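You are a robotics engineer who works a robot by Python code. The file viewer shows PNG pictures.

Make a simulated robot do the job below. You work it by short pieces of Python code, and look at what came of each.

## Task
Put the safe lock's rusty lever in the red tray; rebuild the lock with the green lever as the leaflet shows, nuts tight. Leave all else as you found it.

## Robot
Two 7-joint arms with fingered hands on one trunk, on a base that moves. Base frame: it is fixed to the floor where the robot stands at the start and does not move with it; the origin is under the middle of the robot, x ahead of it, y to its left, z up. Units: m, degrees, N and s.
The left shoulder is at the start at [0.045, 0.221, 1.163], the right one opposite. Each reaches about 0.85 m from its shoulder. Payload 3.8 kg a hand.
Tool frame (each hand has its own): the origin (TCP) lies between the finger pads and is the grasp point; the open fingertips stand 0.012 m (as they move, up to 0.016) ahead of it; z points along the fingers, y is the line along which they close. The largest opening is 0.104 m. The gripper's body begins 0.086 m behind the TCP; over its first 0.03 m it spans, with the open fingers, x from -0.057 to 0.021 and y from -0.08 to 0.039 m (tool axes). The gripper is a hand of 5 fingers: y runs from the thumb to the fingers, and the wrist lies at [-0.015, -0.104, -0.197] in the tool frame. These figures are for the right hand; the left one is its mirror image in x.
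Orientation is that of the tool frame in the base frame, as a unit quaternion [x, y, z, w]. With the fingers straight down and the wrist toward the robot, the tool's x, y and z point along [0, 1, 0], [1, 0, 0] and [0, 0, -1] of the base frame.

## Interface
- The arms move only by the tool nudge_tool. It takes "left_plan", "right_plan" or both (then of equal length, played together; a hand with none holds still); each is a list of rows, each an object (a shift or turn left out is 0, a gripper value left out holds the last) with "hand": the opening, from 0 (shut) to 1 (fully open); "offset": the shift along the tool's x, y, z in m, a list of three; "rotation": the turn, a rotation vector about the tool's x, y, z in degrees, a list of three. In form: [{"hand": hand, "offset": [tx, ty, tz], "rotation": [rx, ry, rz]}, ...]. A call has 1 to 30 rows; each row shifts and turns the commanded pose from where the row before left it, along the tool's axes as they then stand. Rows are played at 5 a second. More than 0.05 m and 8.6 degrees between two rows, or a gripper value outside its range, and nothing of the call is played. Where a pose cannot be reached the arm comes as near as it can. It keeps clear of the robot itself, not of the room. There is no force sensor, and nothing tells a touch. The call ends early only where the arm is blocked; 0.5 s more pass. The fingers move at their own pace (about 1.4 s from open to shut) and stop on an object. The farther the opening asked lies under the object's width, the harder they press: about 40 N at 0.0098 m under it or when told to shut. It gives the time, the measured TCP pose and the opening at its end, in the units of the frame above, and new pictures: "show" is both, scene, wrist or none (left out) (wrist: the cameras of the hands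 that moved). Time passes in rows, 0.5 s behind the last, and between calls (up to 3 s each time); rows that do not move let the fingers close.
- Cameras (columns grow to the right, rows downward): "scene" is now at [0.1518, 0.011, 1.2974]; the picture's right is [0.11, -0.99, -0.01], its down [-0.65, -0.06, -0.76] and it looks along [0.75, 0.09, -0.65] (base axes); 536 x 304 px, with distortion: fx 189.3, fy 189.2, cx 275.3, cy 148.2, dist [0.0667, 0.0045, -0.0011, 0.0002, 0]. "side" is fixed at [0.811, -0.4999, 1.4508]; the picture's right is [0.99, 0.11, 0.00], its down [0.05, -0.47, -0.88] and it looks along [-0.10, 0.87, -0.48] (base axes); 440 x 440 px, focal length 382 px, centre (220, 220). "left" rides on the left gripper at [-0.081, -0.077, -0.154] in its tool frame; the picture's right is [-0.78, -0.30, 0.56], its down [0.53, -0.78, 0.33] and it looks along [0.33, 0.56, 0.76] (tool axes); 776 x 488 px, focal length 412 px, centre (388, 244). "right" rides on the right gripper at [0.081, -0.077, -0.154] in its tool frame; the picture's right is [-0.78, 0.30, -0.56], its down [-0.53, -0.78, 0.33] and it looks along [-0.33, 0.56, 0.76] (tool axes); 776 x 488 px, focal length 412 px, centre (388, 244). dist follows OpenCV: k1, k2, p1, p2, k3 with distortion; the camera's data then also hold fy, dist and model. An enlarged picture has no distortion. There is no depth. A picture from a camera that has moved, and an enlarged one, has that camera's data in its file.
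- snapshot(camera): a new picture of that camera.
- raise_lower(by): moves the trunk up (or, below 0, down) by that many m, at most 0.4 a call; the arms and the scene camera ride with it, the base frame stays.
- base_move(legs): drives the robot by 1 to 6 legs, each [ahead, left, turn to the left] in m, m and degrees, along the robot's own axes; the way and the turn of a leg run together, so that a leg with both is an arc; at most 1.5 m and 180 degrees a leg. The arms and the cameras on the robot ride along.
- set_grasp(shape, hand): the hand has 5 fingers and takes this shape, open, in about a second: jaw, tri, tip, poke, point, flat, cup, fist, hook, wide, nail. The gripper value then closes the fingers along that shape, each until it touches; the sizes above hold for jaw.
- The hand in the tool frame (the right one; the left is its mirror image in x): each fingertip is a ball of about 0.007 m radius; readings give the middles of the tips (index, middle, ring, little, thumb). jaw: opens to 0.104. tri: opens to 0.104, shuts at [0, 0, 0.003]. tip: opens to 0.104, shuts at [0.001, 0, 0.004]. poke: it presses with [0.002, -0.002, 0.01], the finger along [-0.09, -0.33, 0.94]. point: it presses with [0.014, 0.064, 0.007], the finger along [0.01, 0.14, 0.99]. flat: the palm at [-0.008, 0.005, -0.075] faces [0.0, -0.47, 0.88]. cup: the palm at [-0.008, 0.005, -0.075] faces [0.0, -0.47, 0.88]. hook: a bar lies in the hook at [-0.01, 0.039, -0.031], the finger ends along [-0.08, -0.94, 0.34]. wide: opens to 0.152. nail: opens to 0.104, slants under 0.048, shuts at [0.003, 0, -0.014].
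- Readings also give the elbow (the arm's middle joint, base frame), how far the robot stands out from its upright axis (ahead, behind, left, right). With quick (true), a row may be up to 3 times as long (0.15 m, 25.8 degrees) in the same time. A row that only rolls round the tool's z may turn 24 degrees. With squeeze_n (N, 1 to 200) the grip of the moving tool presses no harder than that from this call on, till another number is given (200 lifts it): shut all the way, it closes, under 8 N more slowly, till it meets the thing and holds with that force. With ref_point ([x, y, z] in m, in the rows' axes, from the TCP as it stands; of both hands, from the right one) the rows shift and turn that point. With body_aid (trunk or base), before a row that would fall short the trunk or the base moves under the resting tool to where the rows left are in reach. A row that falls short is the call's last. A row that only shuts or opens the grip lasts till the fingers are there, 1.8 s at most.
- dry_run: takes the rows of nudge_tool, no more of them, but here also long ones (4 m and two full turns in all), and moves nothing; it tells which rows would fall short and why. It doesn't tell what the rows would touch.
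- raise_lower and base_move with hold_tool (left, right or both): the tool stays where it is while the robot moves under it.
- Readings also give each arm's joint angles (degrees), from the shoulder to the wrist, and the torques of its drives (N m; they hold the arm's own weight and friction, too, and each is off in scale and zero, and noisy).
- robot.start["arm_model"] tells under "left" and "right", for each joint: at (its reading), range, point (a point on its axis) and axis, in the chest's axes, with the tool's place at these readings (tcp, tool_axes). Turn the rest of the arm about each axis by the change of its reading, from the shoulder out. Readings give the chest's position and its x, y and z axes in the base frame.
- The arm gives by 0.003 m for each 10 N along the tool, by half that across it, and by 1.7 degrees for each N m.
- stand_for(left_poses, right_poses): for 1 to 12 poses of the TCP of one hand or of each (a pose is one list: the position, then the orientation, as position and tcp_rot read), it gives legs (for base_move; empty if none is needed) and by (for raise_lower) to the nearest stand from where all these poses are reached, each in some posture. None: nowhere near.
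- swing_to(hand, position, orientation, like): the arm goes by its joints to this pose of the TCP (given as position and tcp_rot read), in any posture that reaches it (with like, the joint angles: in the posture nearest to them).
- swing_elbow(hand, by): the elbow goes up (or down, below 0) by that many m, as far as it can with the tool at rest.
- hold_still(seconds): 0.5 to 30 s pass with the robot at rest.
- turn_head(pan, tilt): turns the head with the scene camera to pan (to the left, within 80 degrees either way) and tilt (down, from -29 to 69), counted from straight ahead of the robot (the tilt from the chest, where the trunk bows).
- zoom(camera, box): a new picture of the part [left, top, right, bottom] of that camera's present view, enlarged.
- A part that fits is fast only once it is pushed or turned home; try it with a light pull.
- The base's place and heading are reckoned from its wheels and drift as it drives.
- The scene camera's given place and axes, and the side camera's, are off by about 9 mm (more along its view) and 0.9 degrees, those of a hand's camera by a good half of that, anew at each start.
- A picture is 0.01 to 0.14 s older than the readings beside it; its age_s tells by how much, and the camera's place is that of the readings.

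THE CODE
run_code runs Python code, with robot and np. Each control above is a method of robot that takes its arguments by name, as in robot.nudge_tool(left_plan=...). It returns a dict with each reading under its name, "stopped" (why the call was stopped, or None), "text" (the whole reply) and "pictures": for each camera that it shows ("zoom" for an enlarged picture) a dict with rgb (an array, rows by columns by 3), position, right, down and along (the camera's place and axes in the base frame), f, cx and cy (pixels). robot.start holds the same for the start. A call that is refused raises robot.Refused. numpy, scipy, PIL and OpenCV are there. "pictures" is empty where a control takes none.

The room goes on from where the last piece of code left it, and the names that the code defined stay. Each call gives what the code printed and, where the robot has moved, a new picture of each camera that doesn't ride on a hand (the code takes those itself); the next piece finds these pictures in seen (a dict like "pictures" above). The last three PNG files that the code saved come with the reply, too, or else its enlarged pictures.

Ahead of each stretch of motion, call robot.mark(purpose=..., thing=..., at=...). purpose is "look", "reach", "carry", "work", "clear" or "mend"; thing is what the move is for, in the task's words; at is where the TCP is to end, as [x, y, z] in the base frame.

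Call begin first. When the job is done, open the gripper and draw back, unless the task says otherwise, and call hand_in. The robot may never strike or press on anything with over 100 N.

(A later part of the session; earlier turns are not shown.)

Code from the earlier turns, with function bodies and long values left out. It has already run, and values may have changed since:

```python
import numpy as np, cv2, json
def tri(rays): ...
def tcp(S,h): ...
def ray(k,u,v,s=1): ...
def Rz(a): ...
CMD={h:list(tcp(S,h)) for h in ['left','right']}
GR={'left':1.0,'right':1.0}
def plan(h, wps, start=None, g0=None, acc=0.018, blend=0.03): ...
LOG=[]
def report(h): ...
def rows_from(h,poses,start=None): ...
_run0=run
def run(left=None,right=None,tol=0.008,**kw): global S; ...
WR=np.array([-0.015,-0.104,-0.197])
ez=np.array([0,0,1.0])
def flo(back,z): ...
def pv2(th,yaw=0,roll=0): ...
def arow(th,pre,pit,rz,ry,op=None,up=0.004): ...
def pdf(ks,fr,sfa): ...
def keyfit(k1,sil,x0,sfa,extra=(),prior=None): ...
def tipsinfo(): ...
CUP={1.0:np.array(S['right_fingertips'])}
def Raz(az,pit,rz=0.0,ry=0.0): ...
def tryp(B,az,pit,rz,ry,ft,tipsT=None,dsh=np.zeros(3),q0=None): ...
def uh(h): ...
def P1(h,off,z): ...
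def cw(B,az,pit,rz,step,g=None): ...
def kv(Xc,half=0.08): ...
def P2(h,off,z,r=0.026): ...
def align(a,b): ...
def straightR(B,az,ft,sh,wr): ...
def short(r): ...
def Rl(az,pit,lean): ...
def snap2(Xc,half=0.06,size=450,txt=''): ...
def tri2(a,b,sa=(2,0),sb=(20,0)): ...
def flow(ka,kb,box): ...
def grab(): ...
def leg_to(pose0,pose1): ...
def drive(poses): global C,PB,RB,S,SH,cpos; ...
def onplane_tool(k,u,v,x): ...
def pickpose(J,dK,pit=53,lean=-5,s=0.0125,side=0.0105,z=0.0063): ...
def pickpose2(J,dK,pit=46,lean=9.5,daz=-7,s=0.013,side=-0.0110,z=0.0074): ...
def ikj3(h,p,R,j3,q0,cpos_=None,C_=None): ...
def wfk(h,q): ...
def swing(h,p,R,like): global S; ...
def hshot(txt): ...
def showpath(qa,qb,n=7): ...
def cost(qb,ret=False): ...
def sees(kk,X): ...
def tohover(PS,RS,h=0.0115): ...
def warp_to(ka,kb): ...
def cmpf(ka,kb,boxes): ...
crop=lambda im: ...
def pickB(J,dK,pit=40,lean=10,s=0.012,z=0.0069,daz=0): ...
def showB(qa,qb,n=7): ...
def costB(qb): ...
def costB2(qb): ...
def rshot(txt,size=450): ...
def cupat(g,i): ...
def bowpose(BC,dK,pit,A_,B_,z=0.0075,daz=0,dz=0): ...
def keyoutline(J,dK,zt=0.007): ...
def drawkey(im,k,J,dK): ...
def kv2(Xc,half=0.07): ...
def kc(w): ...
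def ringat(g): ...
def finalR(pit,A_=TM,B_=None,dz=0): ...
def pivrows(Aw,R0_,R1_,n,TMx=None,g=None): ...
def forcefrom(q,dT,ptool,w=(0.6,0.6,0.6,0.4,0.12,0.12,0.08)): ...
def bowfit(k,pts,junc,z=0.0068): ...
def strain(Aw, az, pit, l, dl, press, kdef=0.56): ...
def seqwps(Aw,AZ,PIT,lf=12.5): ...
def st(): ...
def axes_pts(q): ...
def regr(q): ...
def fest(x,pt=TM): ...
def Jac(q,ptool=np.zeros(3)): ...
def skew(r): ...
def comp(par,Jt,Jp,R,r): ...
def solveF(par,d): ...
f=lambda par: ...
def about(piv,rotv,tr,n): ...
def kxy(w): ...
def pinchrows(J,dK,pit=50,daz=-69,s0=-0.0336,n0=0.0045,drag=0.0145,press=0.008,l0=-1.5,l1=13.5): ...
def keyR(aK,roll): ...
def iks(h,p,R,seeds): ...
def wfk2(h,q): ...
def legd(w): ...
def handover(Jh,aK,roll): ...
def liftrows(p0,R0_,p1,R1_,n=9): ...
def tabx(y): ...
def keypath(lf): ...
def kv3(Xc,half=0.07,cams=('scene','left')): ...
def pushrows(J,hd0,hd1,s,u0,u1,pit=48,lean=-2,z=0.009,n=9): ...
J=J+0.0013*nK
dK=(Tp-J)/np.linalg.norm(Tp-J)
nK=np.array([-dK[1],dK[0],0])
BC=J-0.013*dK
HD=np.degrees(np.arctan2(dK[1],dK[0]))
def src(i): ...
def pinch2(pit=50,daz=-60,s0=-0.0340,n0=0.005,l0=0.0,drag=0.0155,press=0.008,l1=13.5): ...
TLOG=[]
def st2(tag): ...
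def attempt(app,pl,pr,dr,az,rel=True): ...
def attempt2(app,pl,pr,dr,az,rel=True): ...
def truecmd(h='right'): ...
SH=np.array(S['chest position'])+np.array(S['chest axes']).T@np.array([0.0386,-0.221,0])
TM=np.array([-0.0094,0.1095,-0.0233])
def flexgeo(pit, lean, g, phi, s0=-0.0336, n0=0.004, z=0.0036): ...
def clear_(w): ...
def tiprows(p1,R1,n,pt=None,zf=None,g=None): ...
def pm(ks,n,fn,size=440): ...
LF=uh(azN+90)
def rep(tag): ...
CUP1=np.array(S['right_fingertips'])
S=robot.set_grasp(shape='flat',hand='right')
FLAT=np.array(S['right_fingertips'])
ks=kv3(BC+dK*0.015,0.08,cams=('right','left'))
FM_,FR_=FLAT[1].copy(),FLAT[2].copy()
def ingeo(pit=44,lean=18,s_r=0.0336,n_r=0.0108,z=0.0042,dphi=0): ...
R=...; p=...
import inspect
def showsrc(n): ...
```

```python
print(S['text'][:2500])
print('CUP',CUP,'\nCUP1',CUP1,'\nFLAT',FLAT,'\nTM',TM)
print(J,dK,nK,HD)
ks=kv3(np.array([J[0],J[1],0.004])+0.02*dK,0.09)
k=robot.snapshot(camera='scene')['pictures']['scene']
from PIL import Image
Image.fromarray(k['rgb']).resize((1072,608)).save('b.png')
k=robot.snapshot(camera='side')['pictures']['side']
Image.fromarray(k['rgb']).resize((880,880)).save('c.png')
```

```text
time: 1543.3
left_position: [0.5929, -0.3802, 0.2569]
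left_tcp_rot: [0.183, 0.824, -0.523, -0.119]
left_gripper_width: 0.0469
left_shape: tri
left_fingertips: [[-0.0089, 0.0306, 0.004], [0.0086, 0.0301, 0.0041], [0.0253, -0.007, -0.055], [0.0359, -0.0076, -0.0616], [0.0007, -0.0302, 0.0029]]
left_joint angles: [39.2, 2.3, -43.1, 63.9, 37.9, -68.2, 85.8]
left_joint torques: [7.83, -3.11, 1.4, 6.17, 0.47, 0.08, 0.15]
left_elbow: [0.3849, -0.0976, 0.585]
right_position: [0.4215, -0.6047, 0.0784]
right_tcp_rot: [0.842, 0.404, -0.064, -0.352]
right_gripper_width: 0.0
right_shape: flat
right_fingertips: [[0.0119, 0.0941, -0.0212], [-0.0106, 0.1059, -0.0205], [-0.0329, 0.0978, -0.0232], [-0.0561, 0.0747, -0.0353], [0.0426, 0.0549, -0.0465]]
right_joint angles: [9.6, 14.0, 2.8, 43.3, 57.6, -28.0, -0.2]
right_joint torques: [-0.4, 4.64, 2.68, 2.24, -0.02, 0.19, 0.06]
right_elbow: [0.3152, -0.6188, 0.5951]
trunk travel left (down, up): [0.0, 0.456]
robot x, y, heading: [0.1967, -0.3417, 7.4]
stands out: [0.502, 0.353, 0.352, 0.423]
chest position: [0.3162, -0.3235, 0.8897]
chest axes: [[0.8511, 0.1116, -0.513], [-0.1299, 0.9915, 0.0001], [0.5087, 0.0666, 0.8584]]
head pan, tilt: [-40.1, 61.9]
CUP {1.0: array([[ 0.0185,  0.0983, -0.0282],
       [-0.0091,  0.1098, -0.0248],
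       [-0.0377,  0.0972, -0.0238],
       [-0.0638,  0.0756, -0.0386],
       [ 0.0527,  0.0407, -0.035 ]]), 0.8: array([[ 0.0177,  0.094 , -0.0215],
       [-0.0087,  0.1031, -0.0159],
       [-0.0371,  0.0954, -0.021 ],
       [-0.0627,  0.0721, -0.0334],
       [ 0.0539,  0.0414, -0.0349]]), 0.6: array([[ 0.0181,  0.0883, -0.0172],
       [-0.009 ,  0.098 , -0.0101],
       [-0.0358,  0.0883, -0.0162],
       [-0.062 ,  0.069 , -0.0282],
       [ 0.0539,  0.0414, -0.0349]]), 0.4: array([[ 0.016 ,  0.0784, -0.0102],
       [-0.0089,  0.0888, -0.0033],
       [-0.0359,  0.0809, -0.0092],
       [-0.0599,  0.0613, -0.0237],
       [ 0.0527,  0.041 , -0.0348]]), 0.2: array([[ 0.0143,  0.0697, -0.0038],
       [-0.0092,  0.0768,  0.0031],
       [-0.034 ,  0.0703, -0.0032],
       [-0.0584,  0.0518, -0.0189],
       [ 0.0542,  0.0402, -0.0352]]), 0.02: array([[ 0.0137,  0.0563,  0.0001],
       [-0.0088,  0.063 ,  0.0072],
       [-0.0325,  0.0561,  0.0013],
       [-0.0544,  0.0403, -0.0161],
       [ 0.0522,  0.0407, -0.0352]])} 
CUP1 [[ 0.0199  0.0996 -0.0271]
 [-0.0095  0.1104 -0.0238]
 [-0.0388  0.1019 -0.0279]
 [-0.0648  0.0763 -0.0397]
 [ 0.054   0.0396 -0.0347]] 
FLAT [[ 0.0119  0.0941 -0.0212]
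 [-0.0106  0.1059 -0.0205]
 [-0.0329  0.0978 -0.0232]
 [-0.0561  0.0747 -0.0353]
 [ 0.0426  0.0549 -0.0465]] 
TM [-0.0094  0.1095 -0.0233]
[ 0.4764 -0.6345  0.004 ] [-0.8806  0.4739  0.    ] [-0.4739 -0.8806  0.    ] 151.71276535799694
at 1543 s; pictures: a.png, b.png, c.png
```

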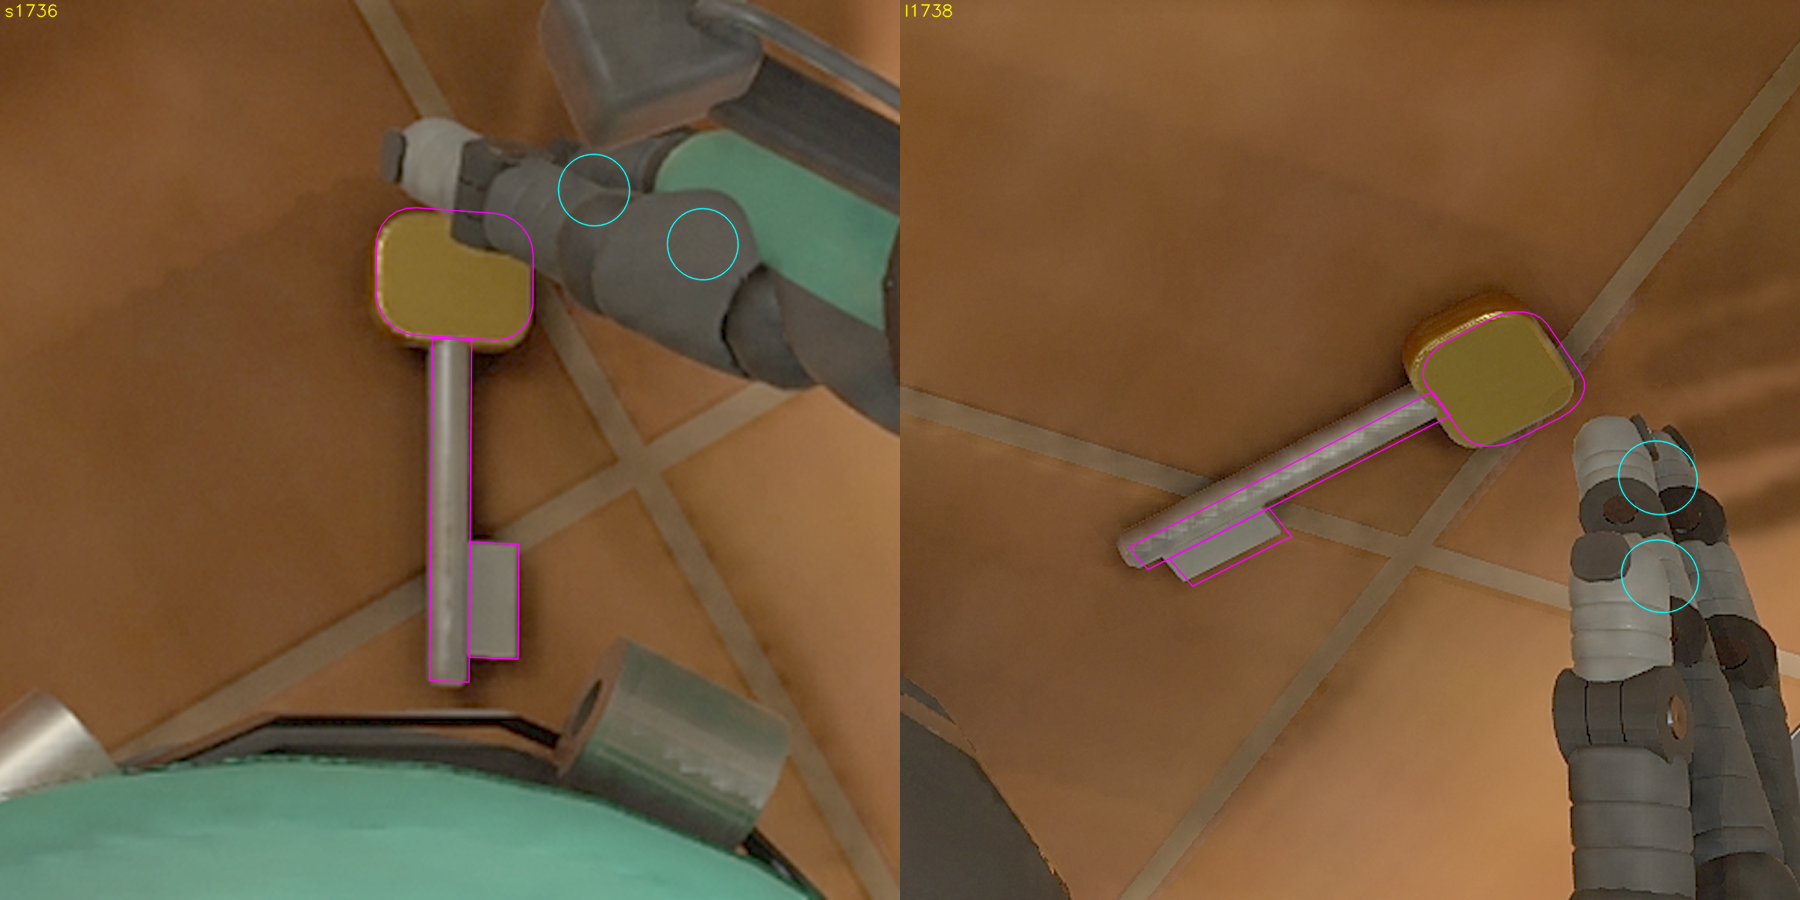

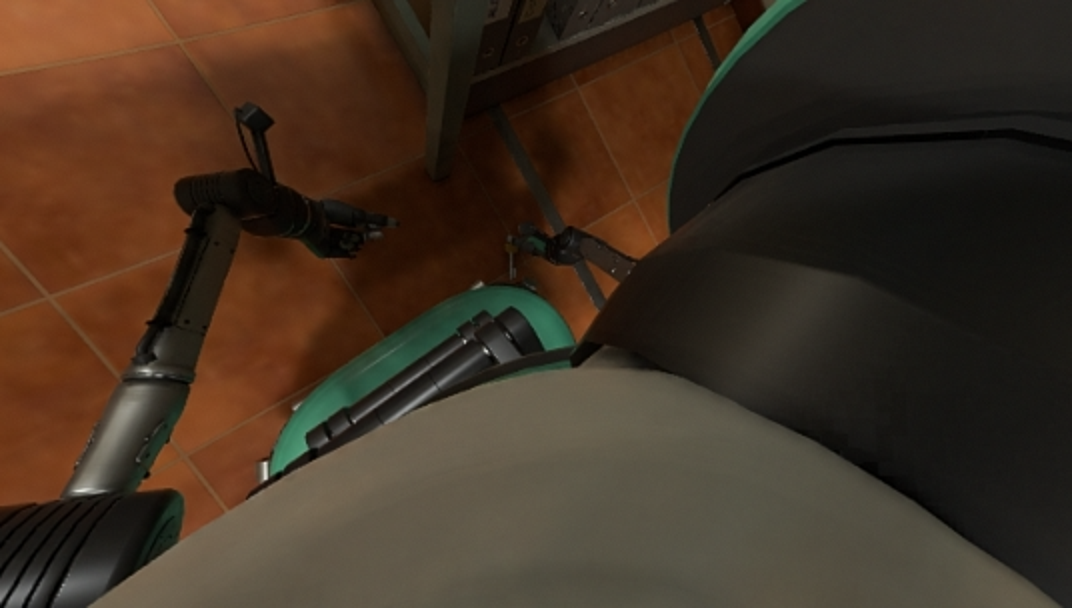

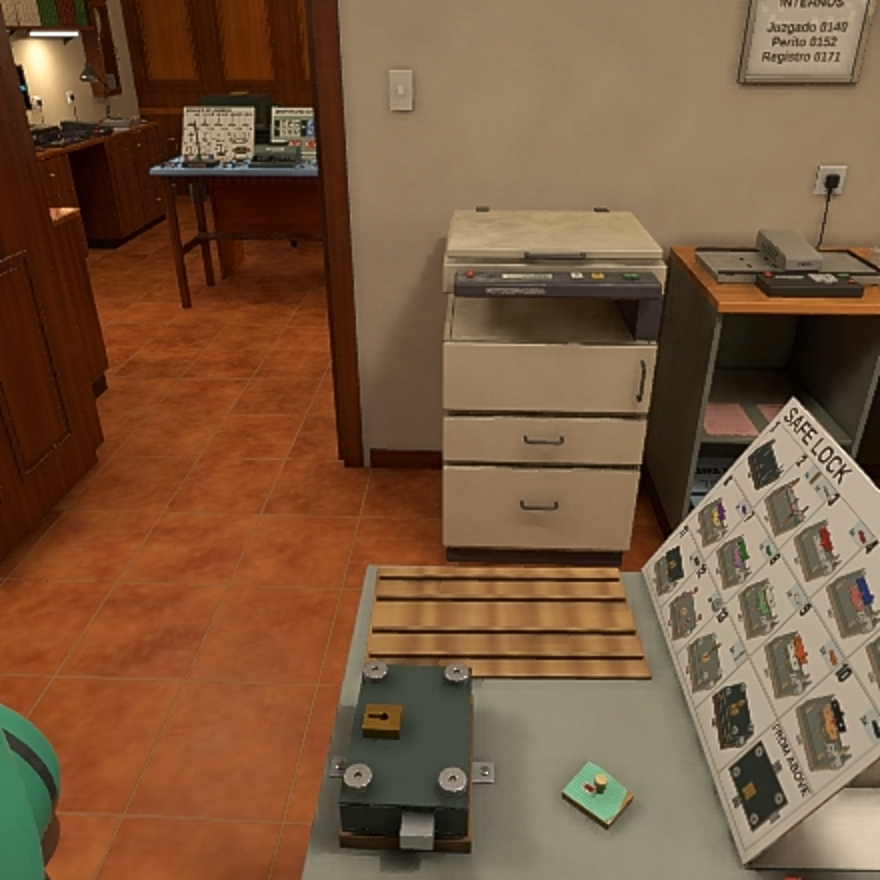

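```python
p_,R_,az_,v_=ingeo(48)
robot.mark(purpose='mend',thing='key',at=[float(a) for a in p_])
bx,by,bh=S['robot x, y, heading']
print(p_,az_,v_)
drive([[bx-0.04,by+0.02,bh]])
print(SH); st2('after drive')
ks=kv3(np.array([J[0],J[1],0.004])+0.02*dK,0.07)
```

```text
[ 0.4829 -0.5551  0.0693] 69.93359675420461 [0.0034 0.0236 0.0006]
[[-0.0371, 0.025, 0.0]] None [0.1608, -0.3171, 7.3] [0.502, 0.384, 0.357, 0.422] 1544.7
[ 0.3367 -0.5177  0.8688]
after drive tool mid [-0.0109, 0.1058, -0.0188] ring [-0.0324, 0.0941, -0.0194] sp 24.5 | mid (19.5, 24.9, 21.6) ring (33.2, 44.8, 25.8) | lean 10.2 pitch 40.9
at 1545 s; pictures: scene, side, a.png
```

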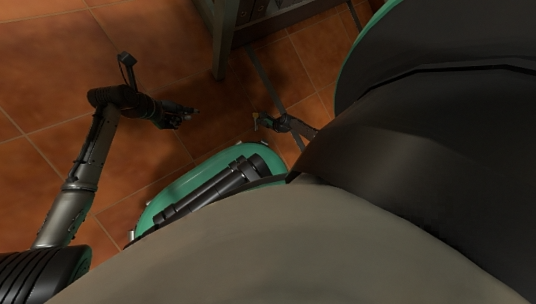

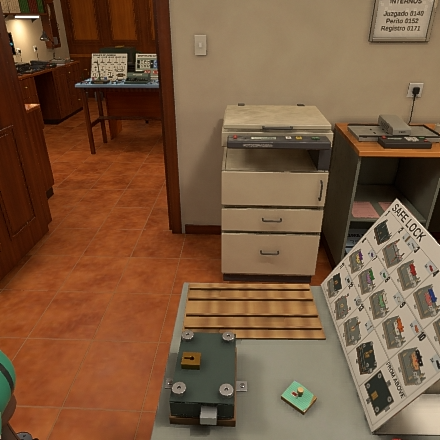

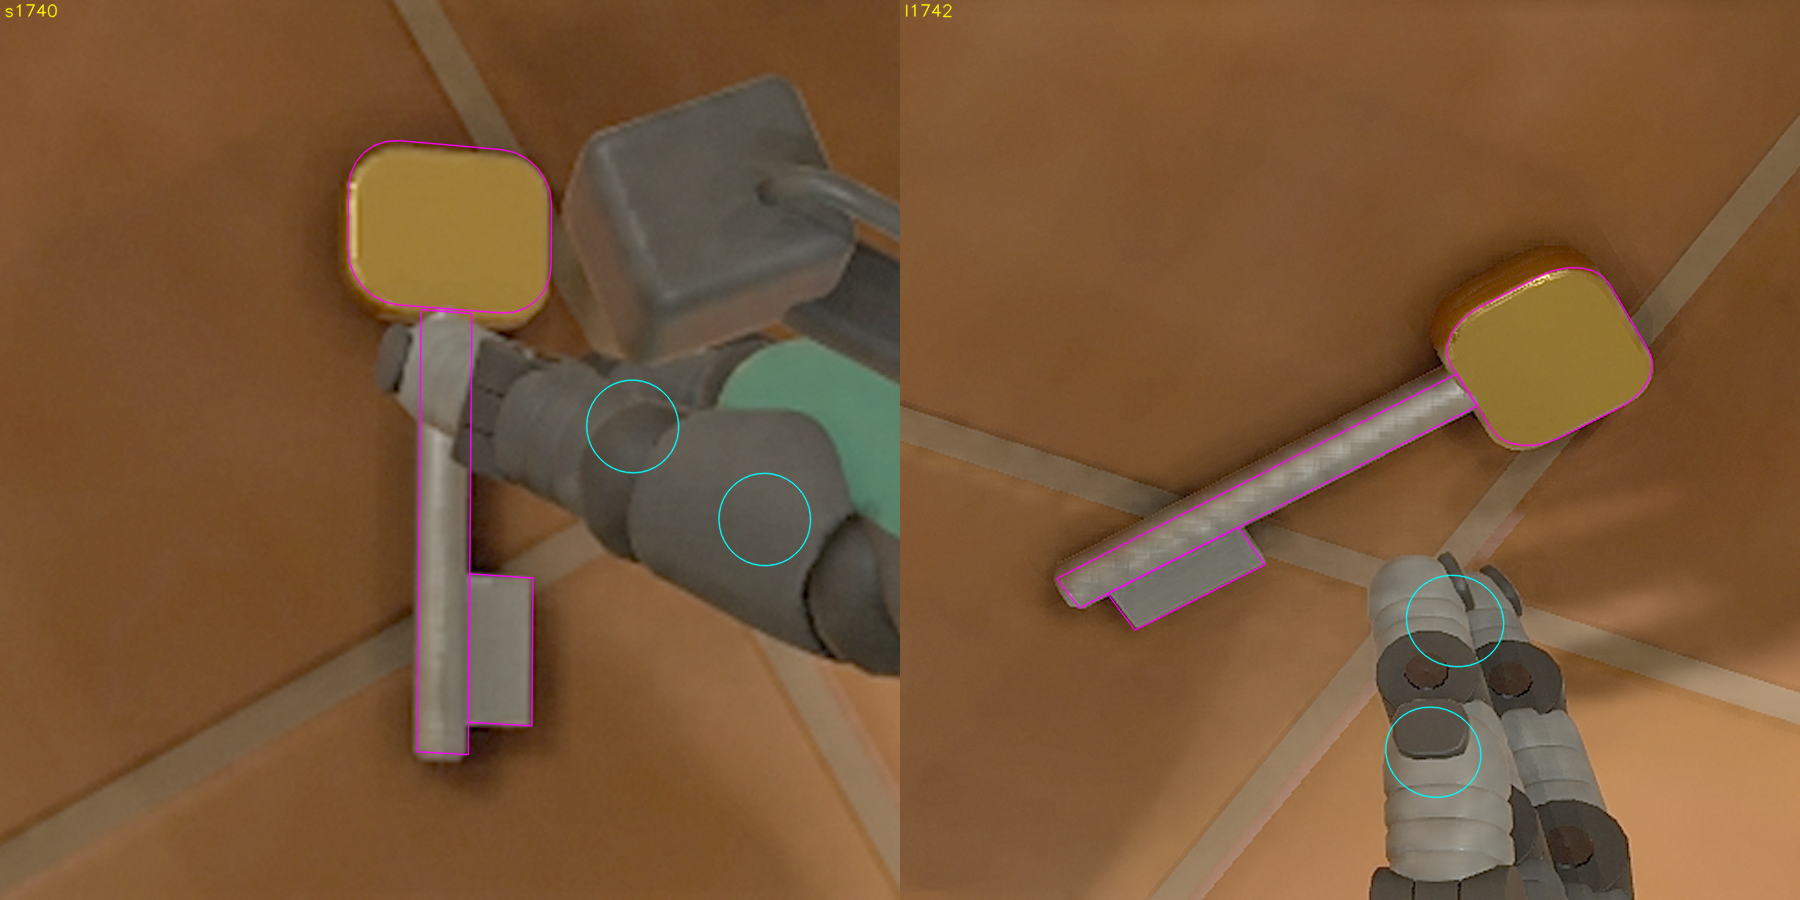

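```python
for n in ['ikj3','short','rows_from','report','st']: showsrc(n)
def dry(rows,h='right',pr=True):
    r=robot.dry_run(**{h+'_plan':rows_from(h,rows)}); 
    if pr: print(r['text'][:900])
    return r
for pit in (46,48,50,52):
    p_,R_,az_,v_=ingeo(pit)
    print(pit,az_,np.round(v_,4),'reach',np.linalg.norm(p_+R_@WR-SH))
p_,R_,az_,v_=ingeo(48)
rows=tiprows(p_+ez*0.016,R_,10)+[(p_+ez*0.008,R_,None),(p_,R_,None)]
r=dry(rows)
```

```text
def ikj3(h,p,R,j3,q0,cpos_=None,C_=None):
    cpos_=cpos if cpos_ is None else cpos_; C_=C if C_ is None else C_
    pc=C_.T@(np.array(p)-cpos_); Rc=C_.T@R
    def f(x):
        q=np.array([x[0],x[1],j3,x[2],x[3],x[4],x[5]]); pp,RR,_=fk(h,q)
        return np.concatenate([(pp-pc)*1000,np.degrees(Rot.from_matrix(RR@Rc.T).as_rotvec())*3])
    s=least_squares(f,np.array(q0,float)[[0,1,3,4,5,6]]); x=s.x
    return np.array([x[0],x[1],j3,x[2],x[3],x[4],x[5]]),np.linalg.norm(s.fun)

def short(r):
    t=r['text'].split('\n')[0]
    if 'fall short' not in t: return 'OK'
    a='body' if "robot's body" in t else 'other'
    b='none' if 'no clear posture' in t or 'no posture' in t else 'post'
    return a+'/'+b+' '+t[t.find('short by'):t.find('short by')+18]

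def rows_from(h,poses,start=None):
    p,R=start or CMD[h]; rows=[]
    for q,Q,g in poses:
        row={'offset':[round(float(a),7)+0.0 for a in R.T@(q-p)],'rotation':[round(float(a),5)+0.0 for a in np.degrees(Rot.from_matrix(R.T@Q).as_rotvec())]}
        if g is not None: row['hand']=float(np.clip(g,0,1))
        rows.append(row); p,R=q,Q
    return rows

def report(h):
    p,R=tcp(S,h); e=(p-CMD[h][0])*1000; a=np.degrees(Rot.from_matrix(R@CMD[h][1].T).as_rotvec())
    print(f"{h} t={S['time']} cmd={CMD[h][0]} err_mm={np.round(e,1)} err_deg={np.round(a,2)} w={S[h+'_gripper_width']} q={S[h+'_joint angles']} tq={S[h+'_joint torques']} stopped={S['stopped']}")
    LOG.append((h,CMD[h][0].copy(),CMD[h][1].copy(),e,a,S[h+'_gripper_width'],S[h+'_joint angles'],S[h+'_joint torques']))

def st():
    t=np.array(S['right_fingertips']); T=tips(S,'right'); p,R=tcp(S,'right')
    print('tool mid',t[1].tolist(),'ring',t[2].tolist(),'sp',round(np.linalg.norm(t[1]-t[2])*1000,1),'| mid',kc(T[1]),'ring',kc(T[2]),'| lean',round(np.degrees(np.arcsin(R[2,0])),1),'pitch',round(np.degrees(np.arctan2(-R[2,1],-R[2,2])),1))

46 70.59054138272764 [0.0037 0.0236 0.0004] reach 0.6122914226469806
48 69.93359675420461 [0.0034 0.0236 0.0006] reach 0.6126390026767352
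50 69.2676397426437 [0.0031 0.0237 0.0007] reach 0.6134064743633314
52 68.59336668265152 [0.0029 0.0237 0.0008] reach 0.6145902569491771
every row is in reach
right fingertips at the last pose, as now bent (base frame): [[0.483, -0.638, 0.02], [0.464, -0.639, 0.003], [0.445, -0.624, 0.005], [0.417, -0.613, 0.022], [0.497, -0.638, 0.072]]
at 1545 s; pictures: scene, side
```

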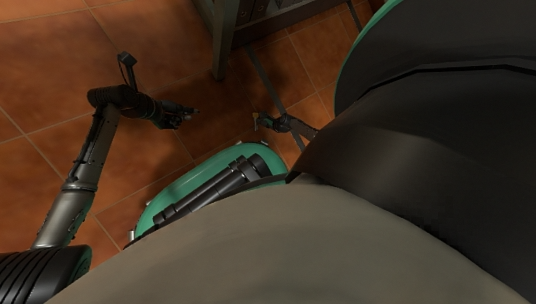

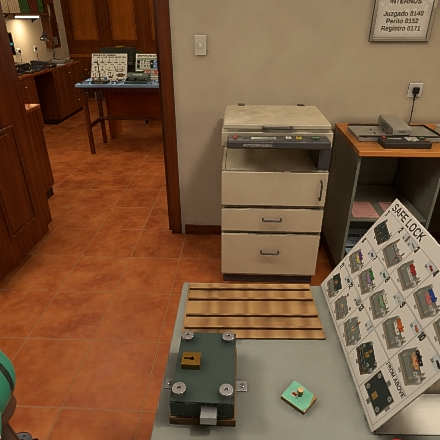

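```python
p_,R_,az_,v_=ingeo(48)
robot.mark(purpose='mend',thing='key',at=[float(a) for a in p_])
rows=tiprows(p_+ez*0.012,R_,11)
run(right=rows)
T=st2('hover')
ks=kv3(np.array([J[0],J[1],0.004])+0.02*dK,0.06)
```

```text
right t=1547.3 cmd=[ 0.4829 -0.5551  0.0813] err_mm=[-1.6  0.3  0.1] err_deg=[-0.04 -0.03  0.3 ] w=0.0 q=[13.3, 0.6, 21.6, 41.6, 70.3, -16.4, 29.4] tq=[-0.17, 2.12, 2.47, 2.56, 0.03, 0.32, 0.02] stopped=None
hover tool mid [-0.0109, 0.1058, -0.0188] ring [-0.033, 0.0946, -0.0205] sp 24.8 | mid (10.9, 9.9, 15.3) ring (35.5, 7.2, 17.4) | lean 18.0 pitch 48.0
at 1547 s; pictures: scene, side, a.png
```

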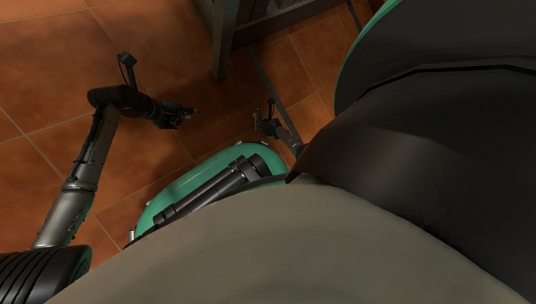

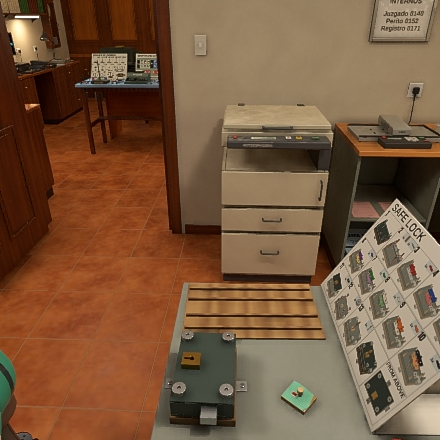

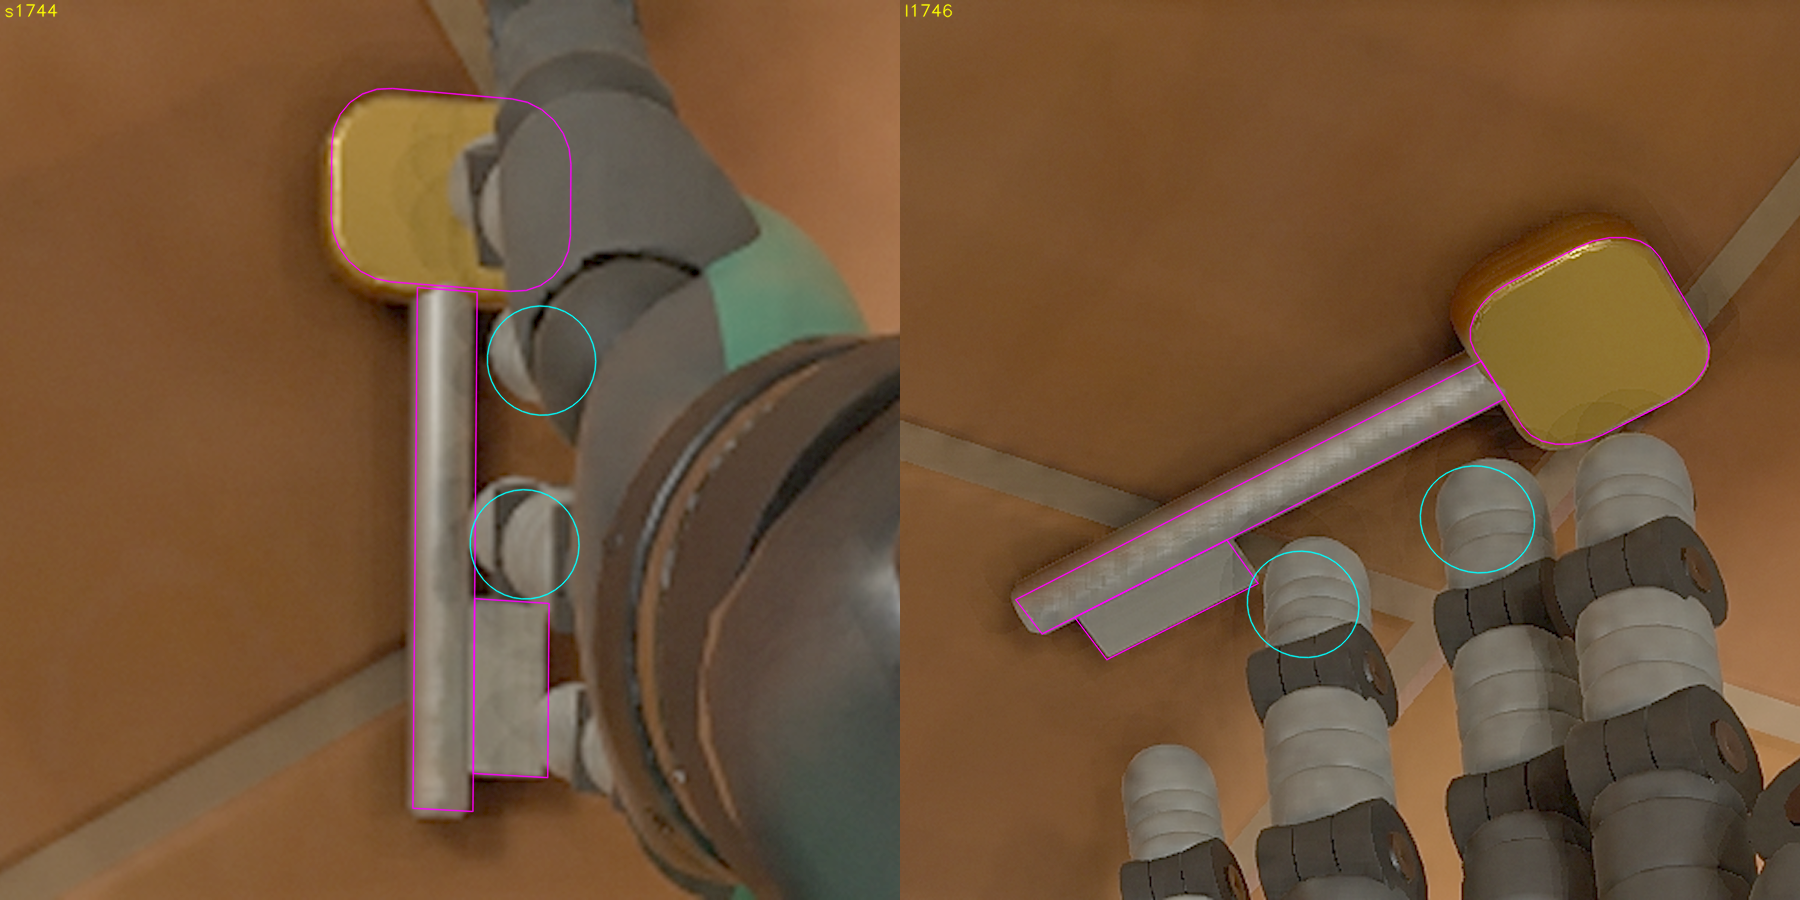

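```python
ks=kv3(np.array([J[0],J[1],0.008])+0.02*dK+0.008*nK,0.05,cams=('right','left'))
print([ (x[0],np.round(x[3][1],4).tolist(),np.round(x[3][2],4).tolist()) for x in TLOG[-14:]])
```

```text
[('lean-', [-0.0071, 0.1084, -0.0224], [-0.037, 0.0883, -0.0142]), ('0.32', [-0.0071, 0.1084, -0.0224], [-0.0362, 0.0779, -0.0071]), ('yaw', [-0.0077, 0.1093, -0.0231], [-0.0362, 0.0779, -0.0071]), ('near', [-0.008, 0.1071, -0.0211], [-0.0354, 0.0771, -0.0076]), ('out', [-0.0098, 0.1088, -0.021], [-0.035, 0.0757, -0.0052]), ('rel', [-0.0084, 0.1095, -0.024], [-0.0388, 0.1019, -0.0279]), ('press', [-0.0081, 0.1107, -0.0251], [-0.0388, 0.1019, -0.0279]), ('d0.008', [-0.0048, 0.1102, -0.0243], [-0.0388, 0.1019, -0.0279]), ('d0.016', [-0.0076, 0.1098, -0.0246], [-0.0388, 0.1019, -0.0279]), ('d0.024', [-0.0082, 0.1092, -0.0249], [-0.0388, 0.1019, -0.0279]), ('up', [-0.0095, 0.1104, -0.0238], [-0.0388, 0.1019, -0.0279]), ('flat', [-0.0106, 0.1059, -0.0205], [-0.0329, 0.0978, -0.0232]), ('after drive', [-0.0109, 0.1058, -0.0188], [-0.0324, 0.0941, -0.0194]), ('hover', [-0.0109, 0.1058, -0.0188], [-0.033, 0.0946, -0.0205])]
at 1547 s; pictures: a.png
```

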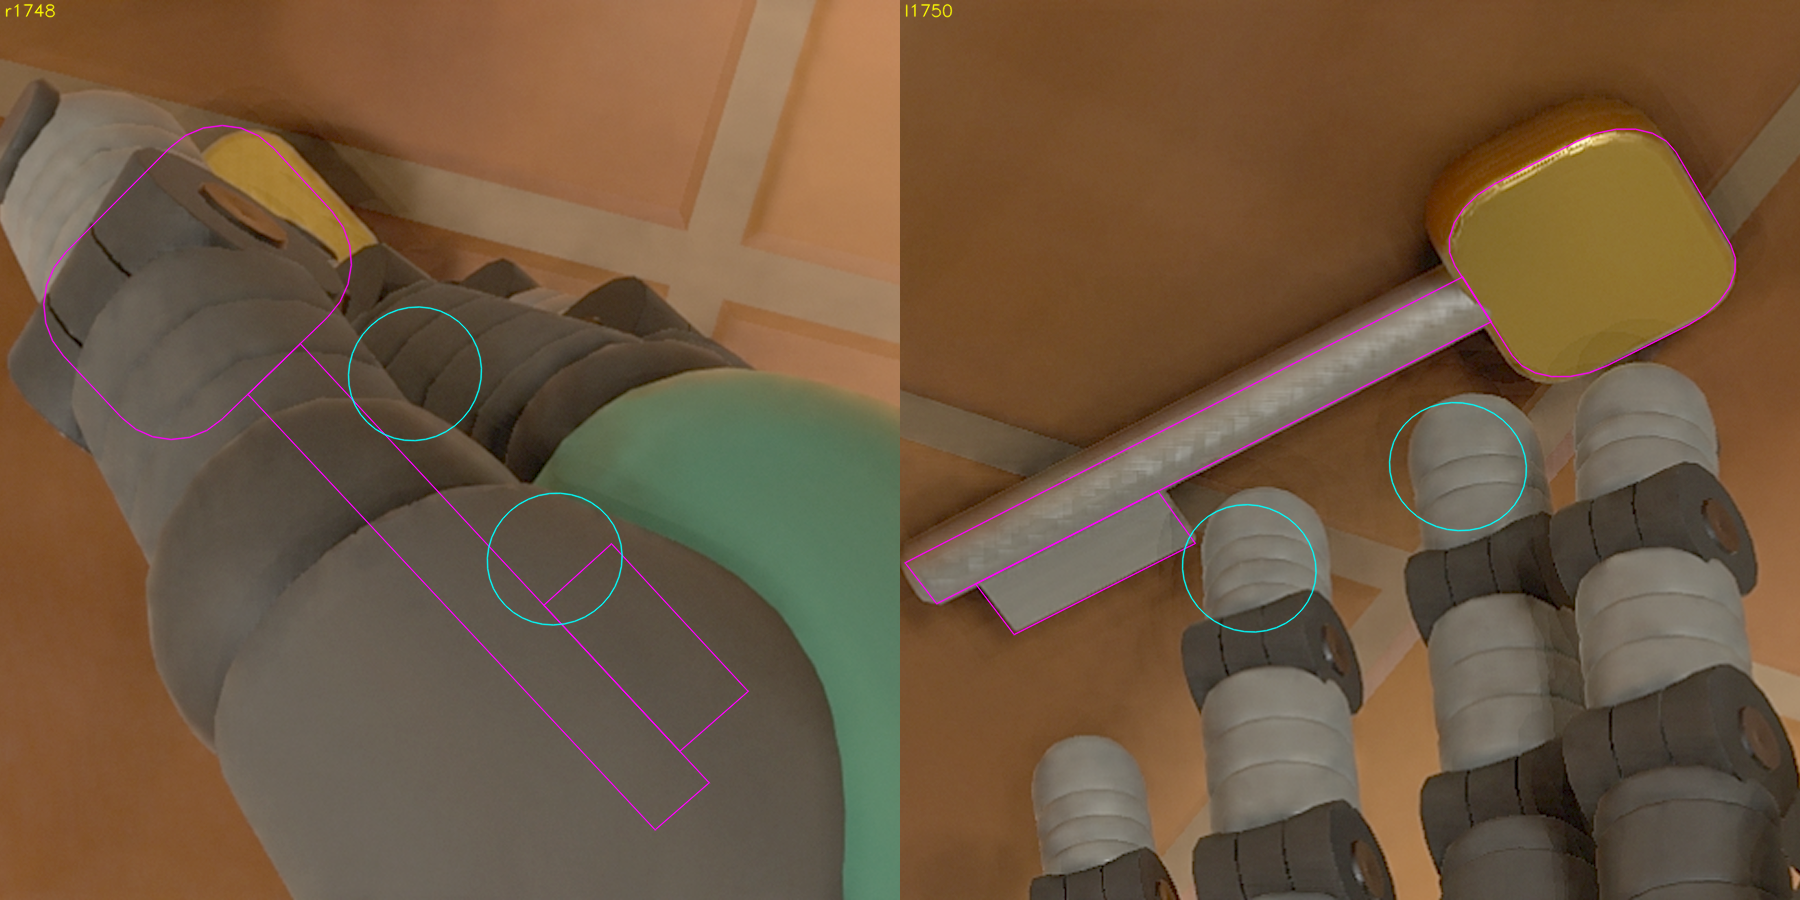

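```python
m_,e1=tri([ray('s1744',544,349),ray('l1750',1476-900,459)]); r_,e2=tri([ray('s1744',526,531),ray('l1750',1268-900,551)])
print(kc(m_),e1,kc(r_),e2)
p0,R0_=tcp(S,'right'); print(R0_.T@(m_-p0),R0_.T@(r_-p0),np.linalg.norm(m_-r_))
print(R0_.T@(r_-m_))
```

```text
(9.1, 10.4, 14.9) [0.0002619532359303505, 0.00026195323593039376] (33.2, 8.1, 15.5) [0.0002853183139166633, 0.0002853183139164674]
[-0.0094  0.107  -0.0188] [-0.0315  0.0972 -0.0197] 0.024226413972408354
[-0.0221 -0.0098 -0.0009]
at 1547 s; pictures: none, as the robot has not moved
```

```python
pH,RH=[x.copy() for x in CMD['right']]; MT=np.array([-0.0094,0.107,-0.0188]); RT=np.array([-0.0315,0.0972,-0.0197])
f0=pH+RH@MT; R1=Rz(5.4)@RH; print(f0)
def pose(ds,dn,z,R=R1): 
    f=f0+ds*dK+dn*nK; f[2]=z; return (f-R@MT,R,None)
rows=[pose(0,0.001,0.0125,Rz(3)@RH),pose(0,0.0015,0.0092),pose(0.0005,0.0003,0.0078),pose(0.0009,-0.0008,0.0074),pose(0.0009,-0.0008,0.006),pose(0.0009,-0.0008,0.0045)]
run(right=rows); T=st2('in'); print(fest(LOG[-1],MT))
ks=kv3(np.array([J[0],J[1],0.004])+0.02*dK,0.06)
```

```text
[ 0.4645 -0.6395  0.0147]
right t=1549.0 cmd=[ 0.4744 -0.5526  0.0711] err_mm=[-0.6 -2.7 -0.9] err_deg=[-2.06  0.4  -0.39] w=0.0 q=[16.9, 1.6, 22.7, 34.0, 78.7, -15.5, 14.0] tq=[-0.19, 3.93, 2.28, 1.51, -0.15, 0.76, 0.14] stopped=None
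in tool mid [-0.0085, 0.1031, -0.0161] ring [-0.0314, 0.095, -0.0193] sp 24.5 | mid (8.7, 9.7, 8.0) ring (33.0, 12.3, 8.5) | lean 18.1 pitch 45.8
(array([ 0.2,  1. ,  0.4, -1.2, -0.1,  0.7,  0.1]), array([-2.6,  4.5, 16.1]), array([  1.6, -14.4,  -8.8]), array([ 0.22, -0.76, -0.3 , -0.26, -0.01,  0.11, -0.05]))
at 1549 s; pictures: scene, side, a.png
```

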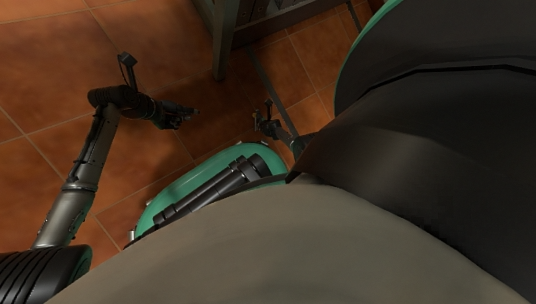

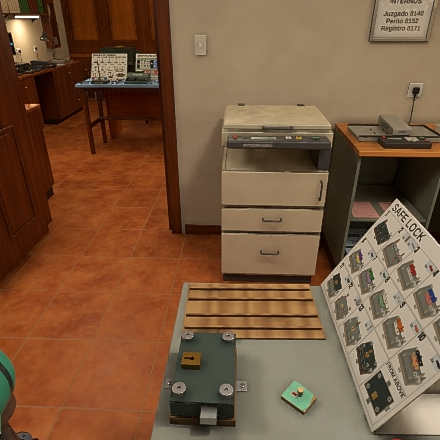

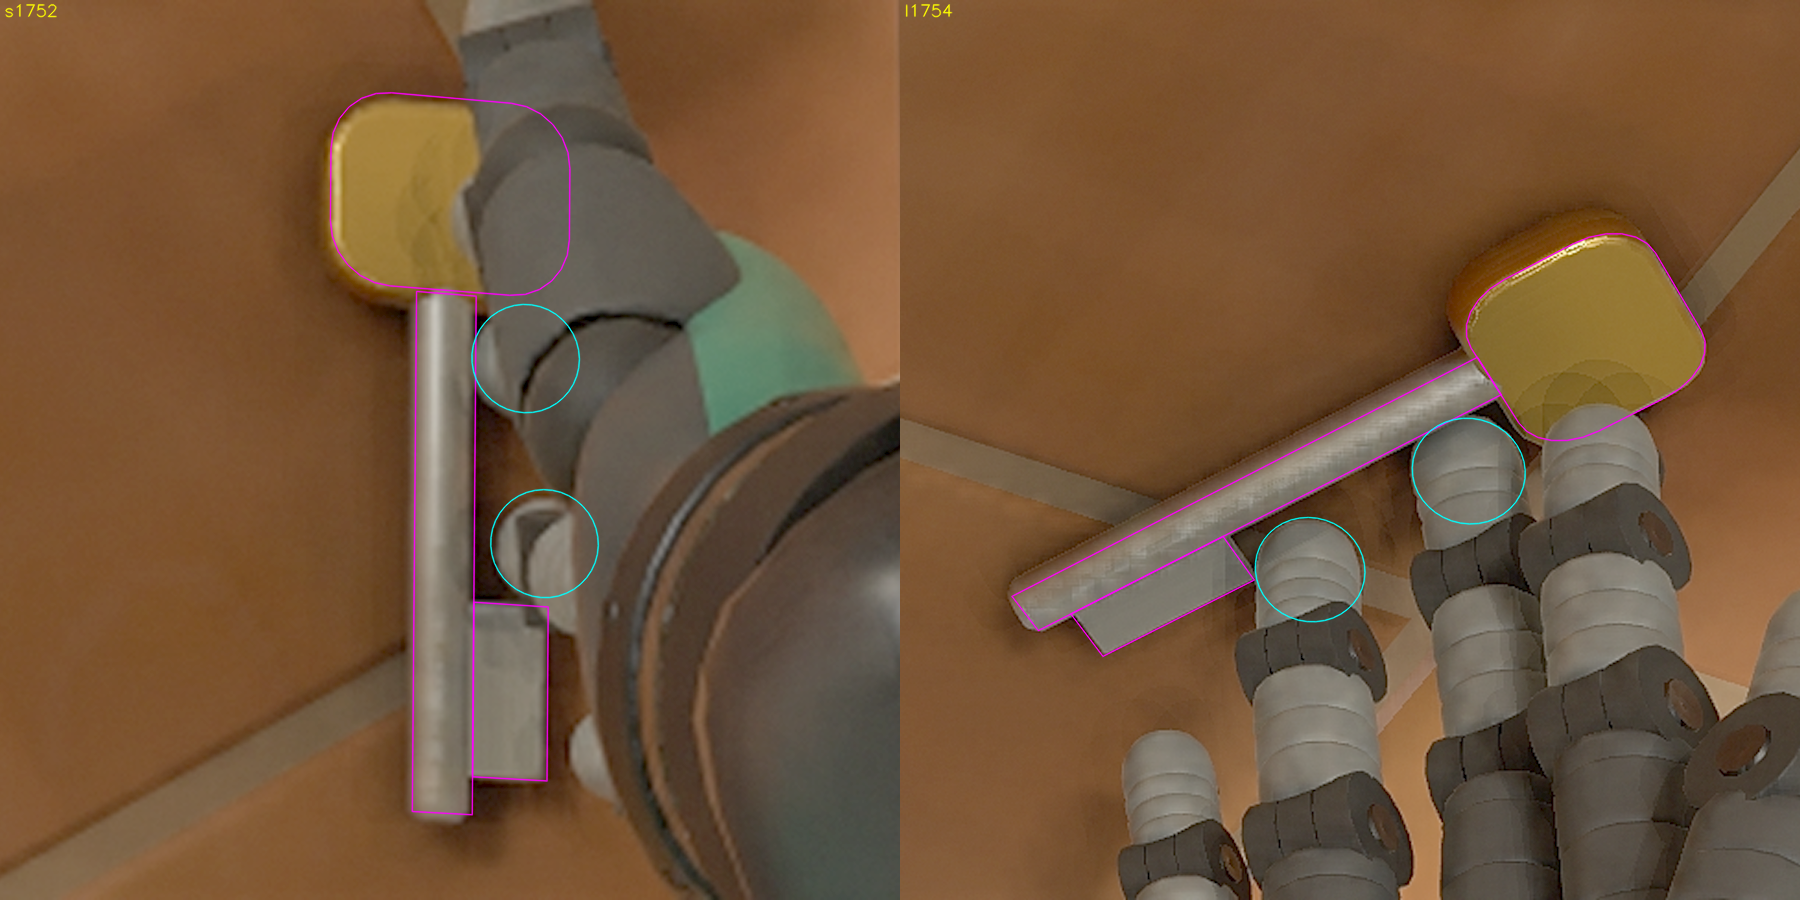

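```python
p0,R0_=CMD['right']; piv=p0+R0_@MT
rows=about(piv,[0,0,np.radians(-6)],-0.001*nK+0.0005*ez,2)
run(right=rows); T=st2('corner'); print(fest(LOG[-1],MT))
ks=kv3(np.array([J[0],J[1],0.004])+0.02*dK,0.06)
```

```text
right t=1549.9 cmd=[ 0.4838 -0.5533  0.0716] err_mm=[ 0.8 -0.1 -2.7] err_deg=[-2.39  0.33 -0.27] w=0.0 q=[17.2, 0.2, 23.1, 34.7, 77.1, -12.3, 20.0] tq=[-1.23, 5.74, 3.9, 0.0, -0.14, 1.68, 0.2] stopped=None
corner tool mid [-0.0103, 0.1042, -0.0176] ring [-0.0314, 0.095, -0.0193] sp 23.1 | mid (9.3, 8.0, 6.8) ring (32.3, 6.0, 7.5) | lean 18.5 pitch 45.5
(array([-1. ,  3.2,  2.1, -2.8, -0. ,  1.5,  0.1]), array([-2.1,  9.4, 23.9]), array([  2.6, -23. , -11.2]), array([ 0.85, -1.43,  0.04, -0.78,  0.04,  0.2 , -0.09]))
at 1550 s; pictures: scene, side, a.png
```

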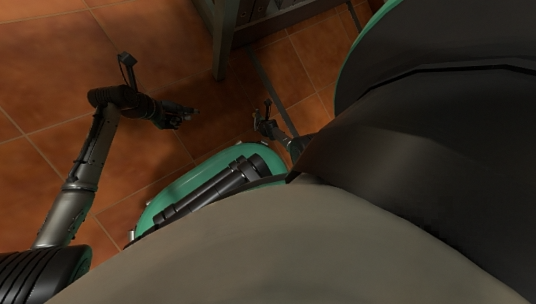

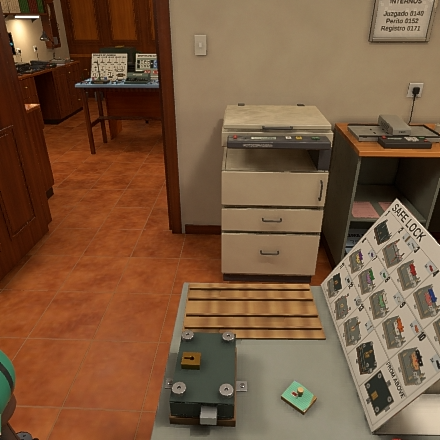

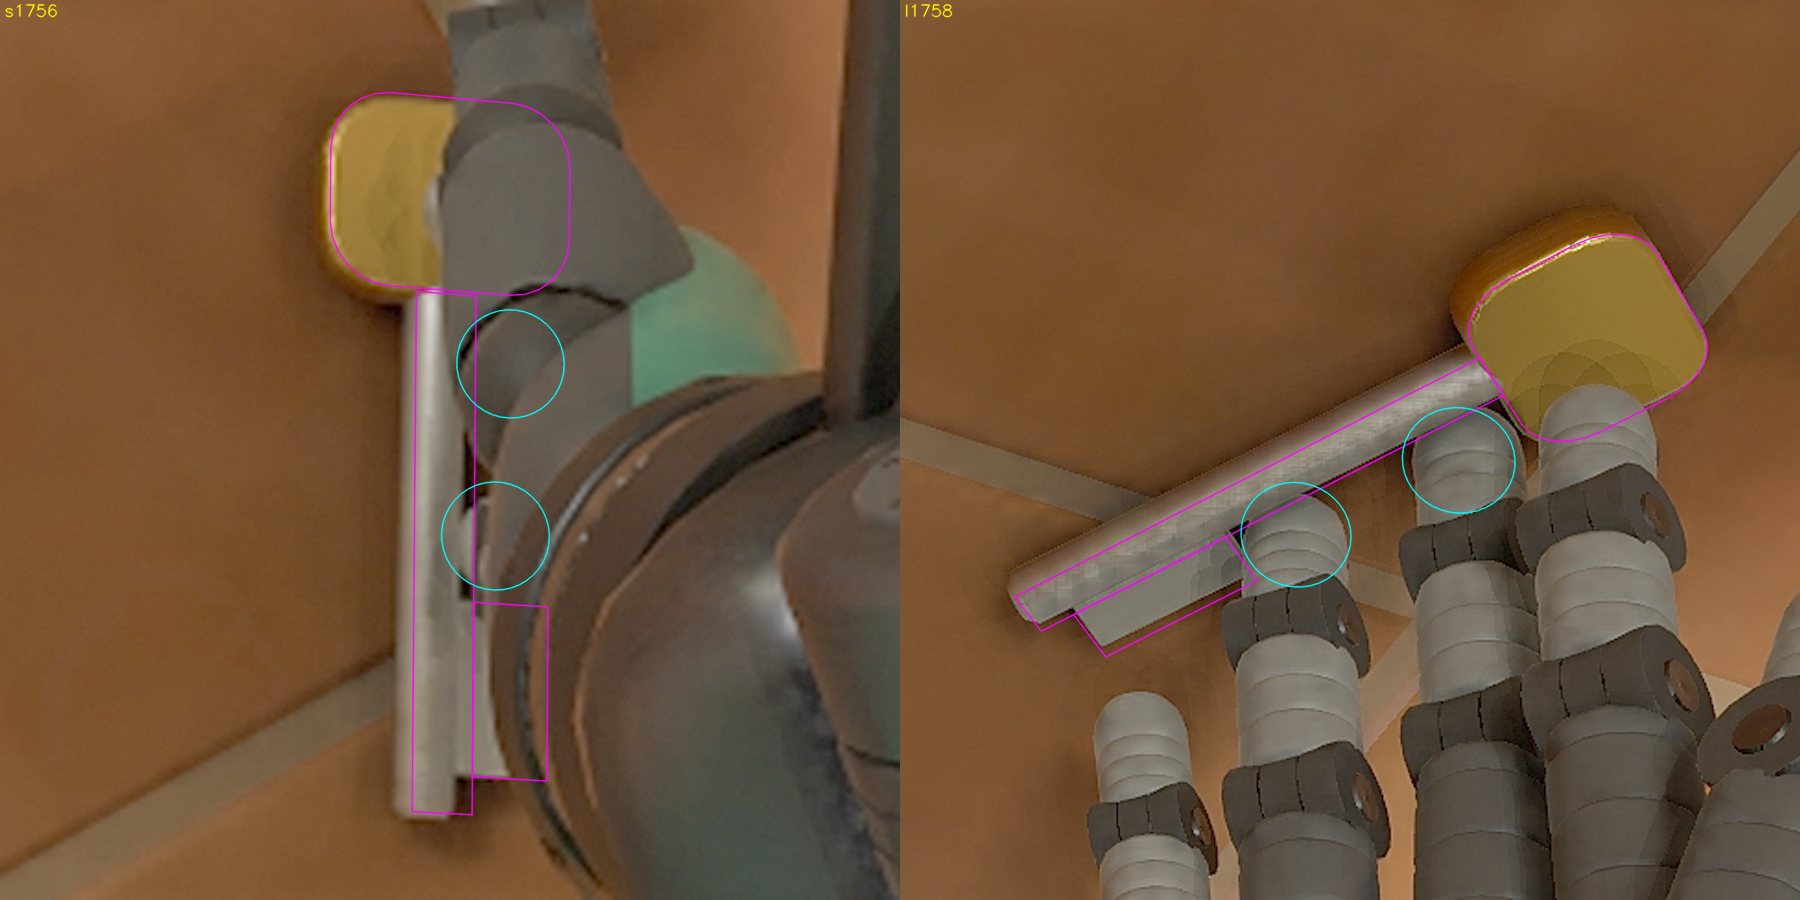

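```python
S=robot.set_grasp(shape='cup',hand='right'); GR['right']=1.0
report('right'); T=st2('cup'); print(fest(LOG[-1],MT))
ks=kv3(np.array([J[0],J[1],0.004])+0.02*dK,0.06)
```

```text
right t=1550.8 cmd=[ 0.4838 -0.5533  0.0716] err_mm=[ 0.5  0.1 -2.6] err_deg=[-1.54  0.17 -0.14] w=0.0592 q=[17.6, 0.4, 23.7, 34.0, 78.8, -13.5, 17.9] tq=[-0.24, 4.86, 2.67, 1.31, -0.27, 1.4, 0.21] stopped=None
cup tool mid [-0.0086, 0.1051, -0.0181] ring [-0.0371, 0.1003, -0.0272] sp 30.3 | mid (7.9, 7.7, 5.9) ring (37.3, 15.2, 6.1) | lean 18.4 pitch 46.4
(array([-0. ,  2.2,  0.9, -1.5, -0.2,  1.3,  0.1]), array([-2.9,  7.5, 20.9]), array([  1.5, -19.7, -10.4]), array([ 0.62, -1.4 , -0.59, -0.26, -0.1 ,  0.21,  0.  ]))
at 1551 s; pictures: scene, side, a.png
```

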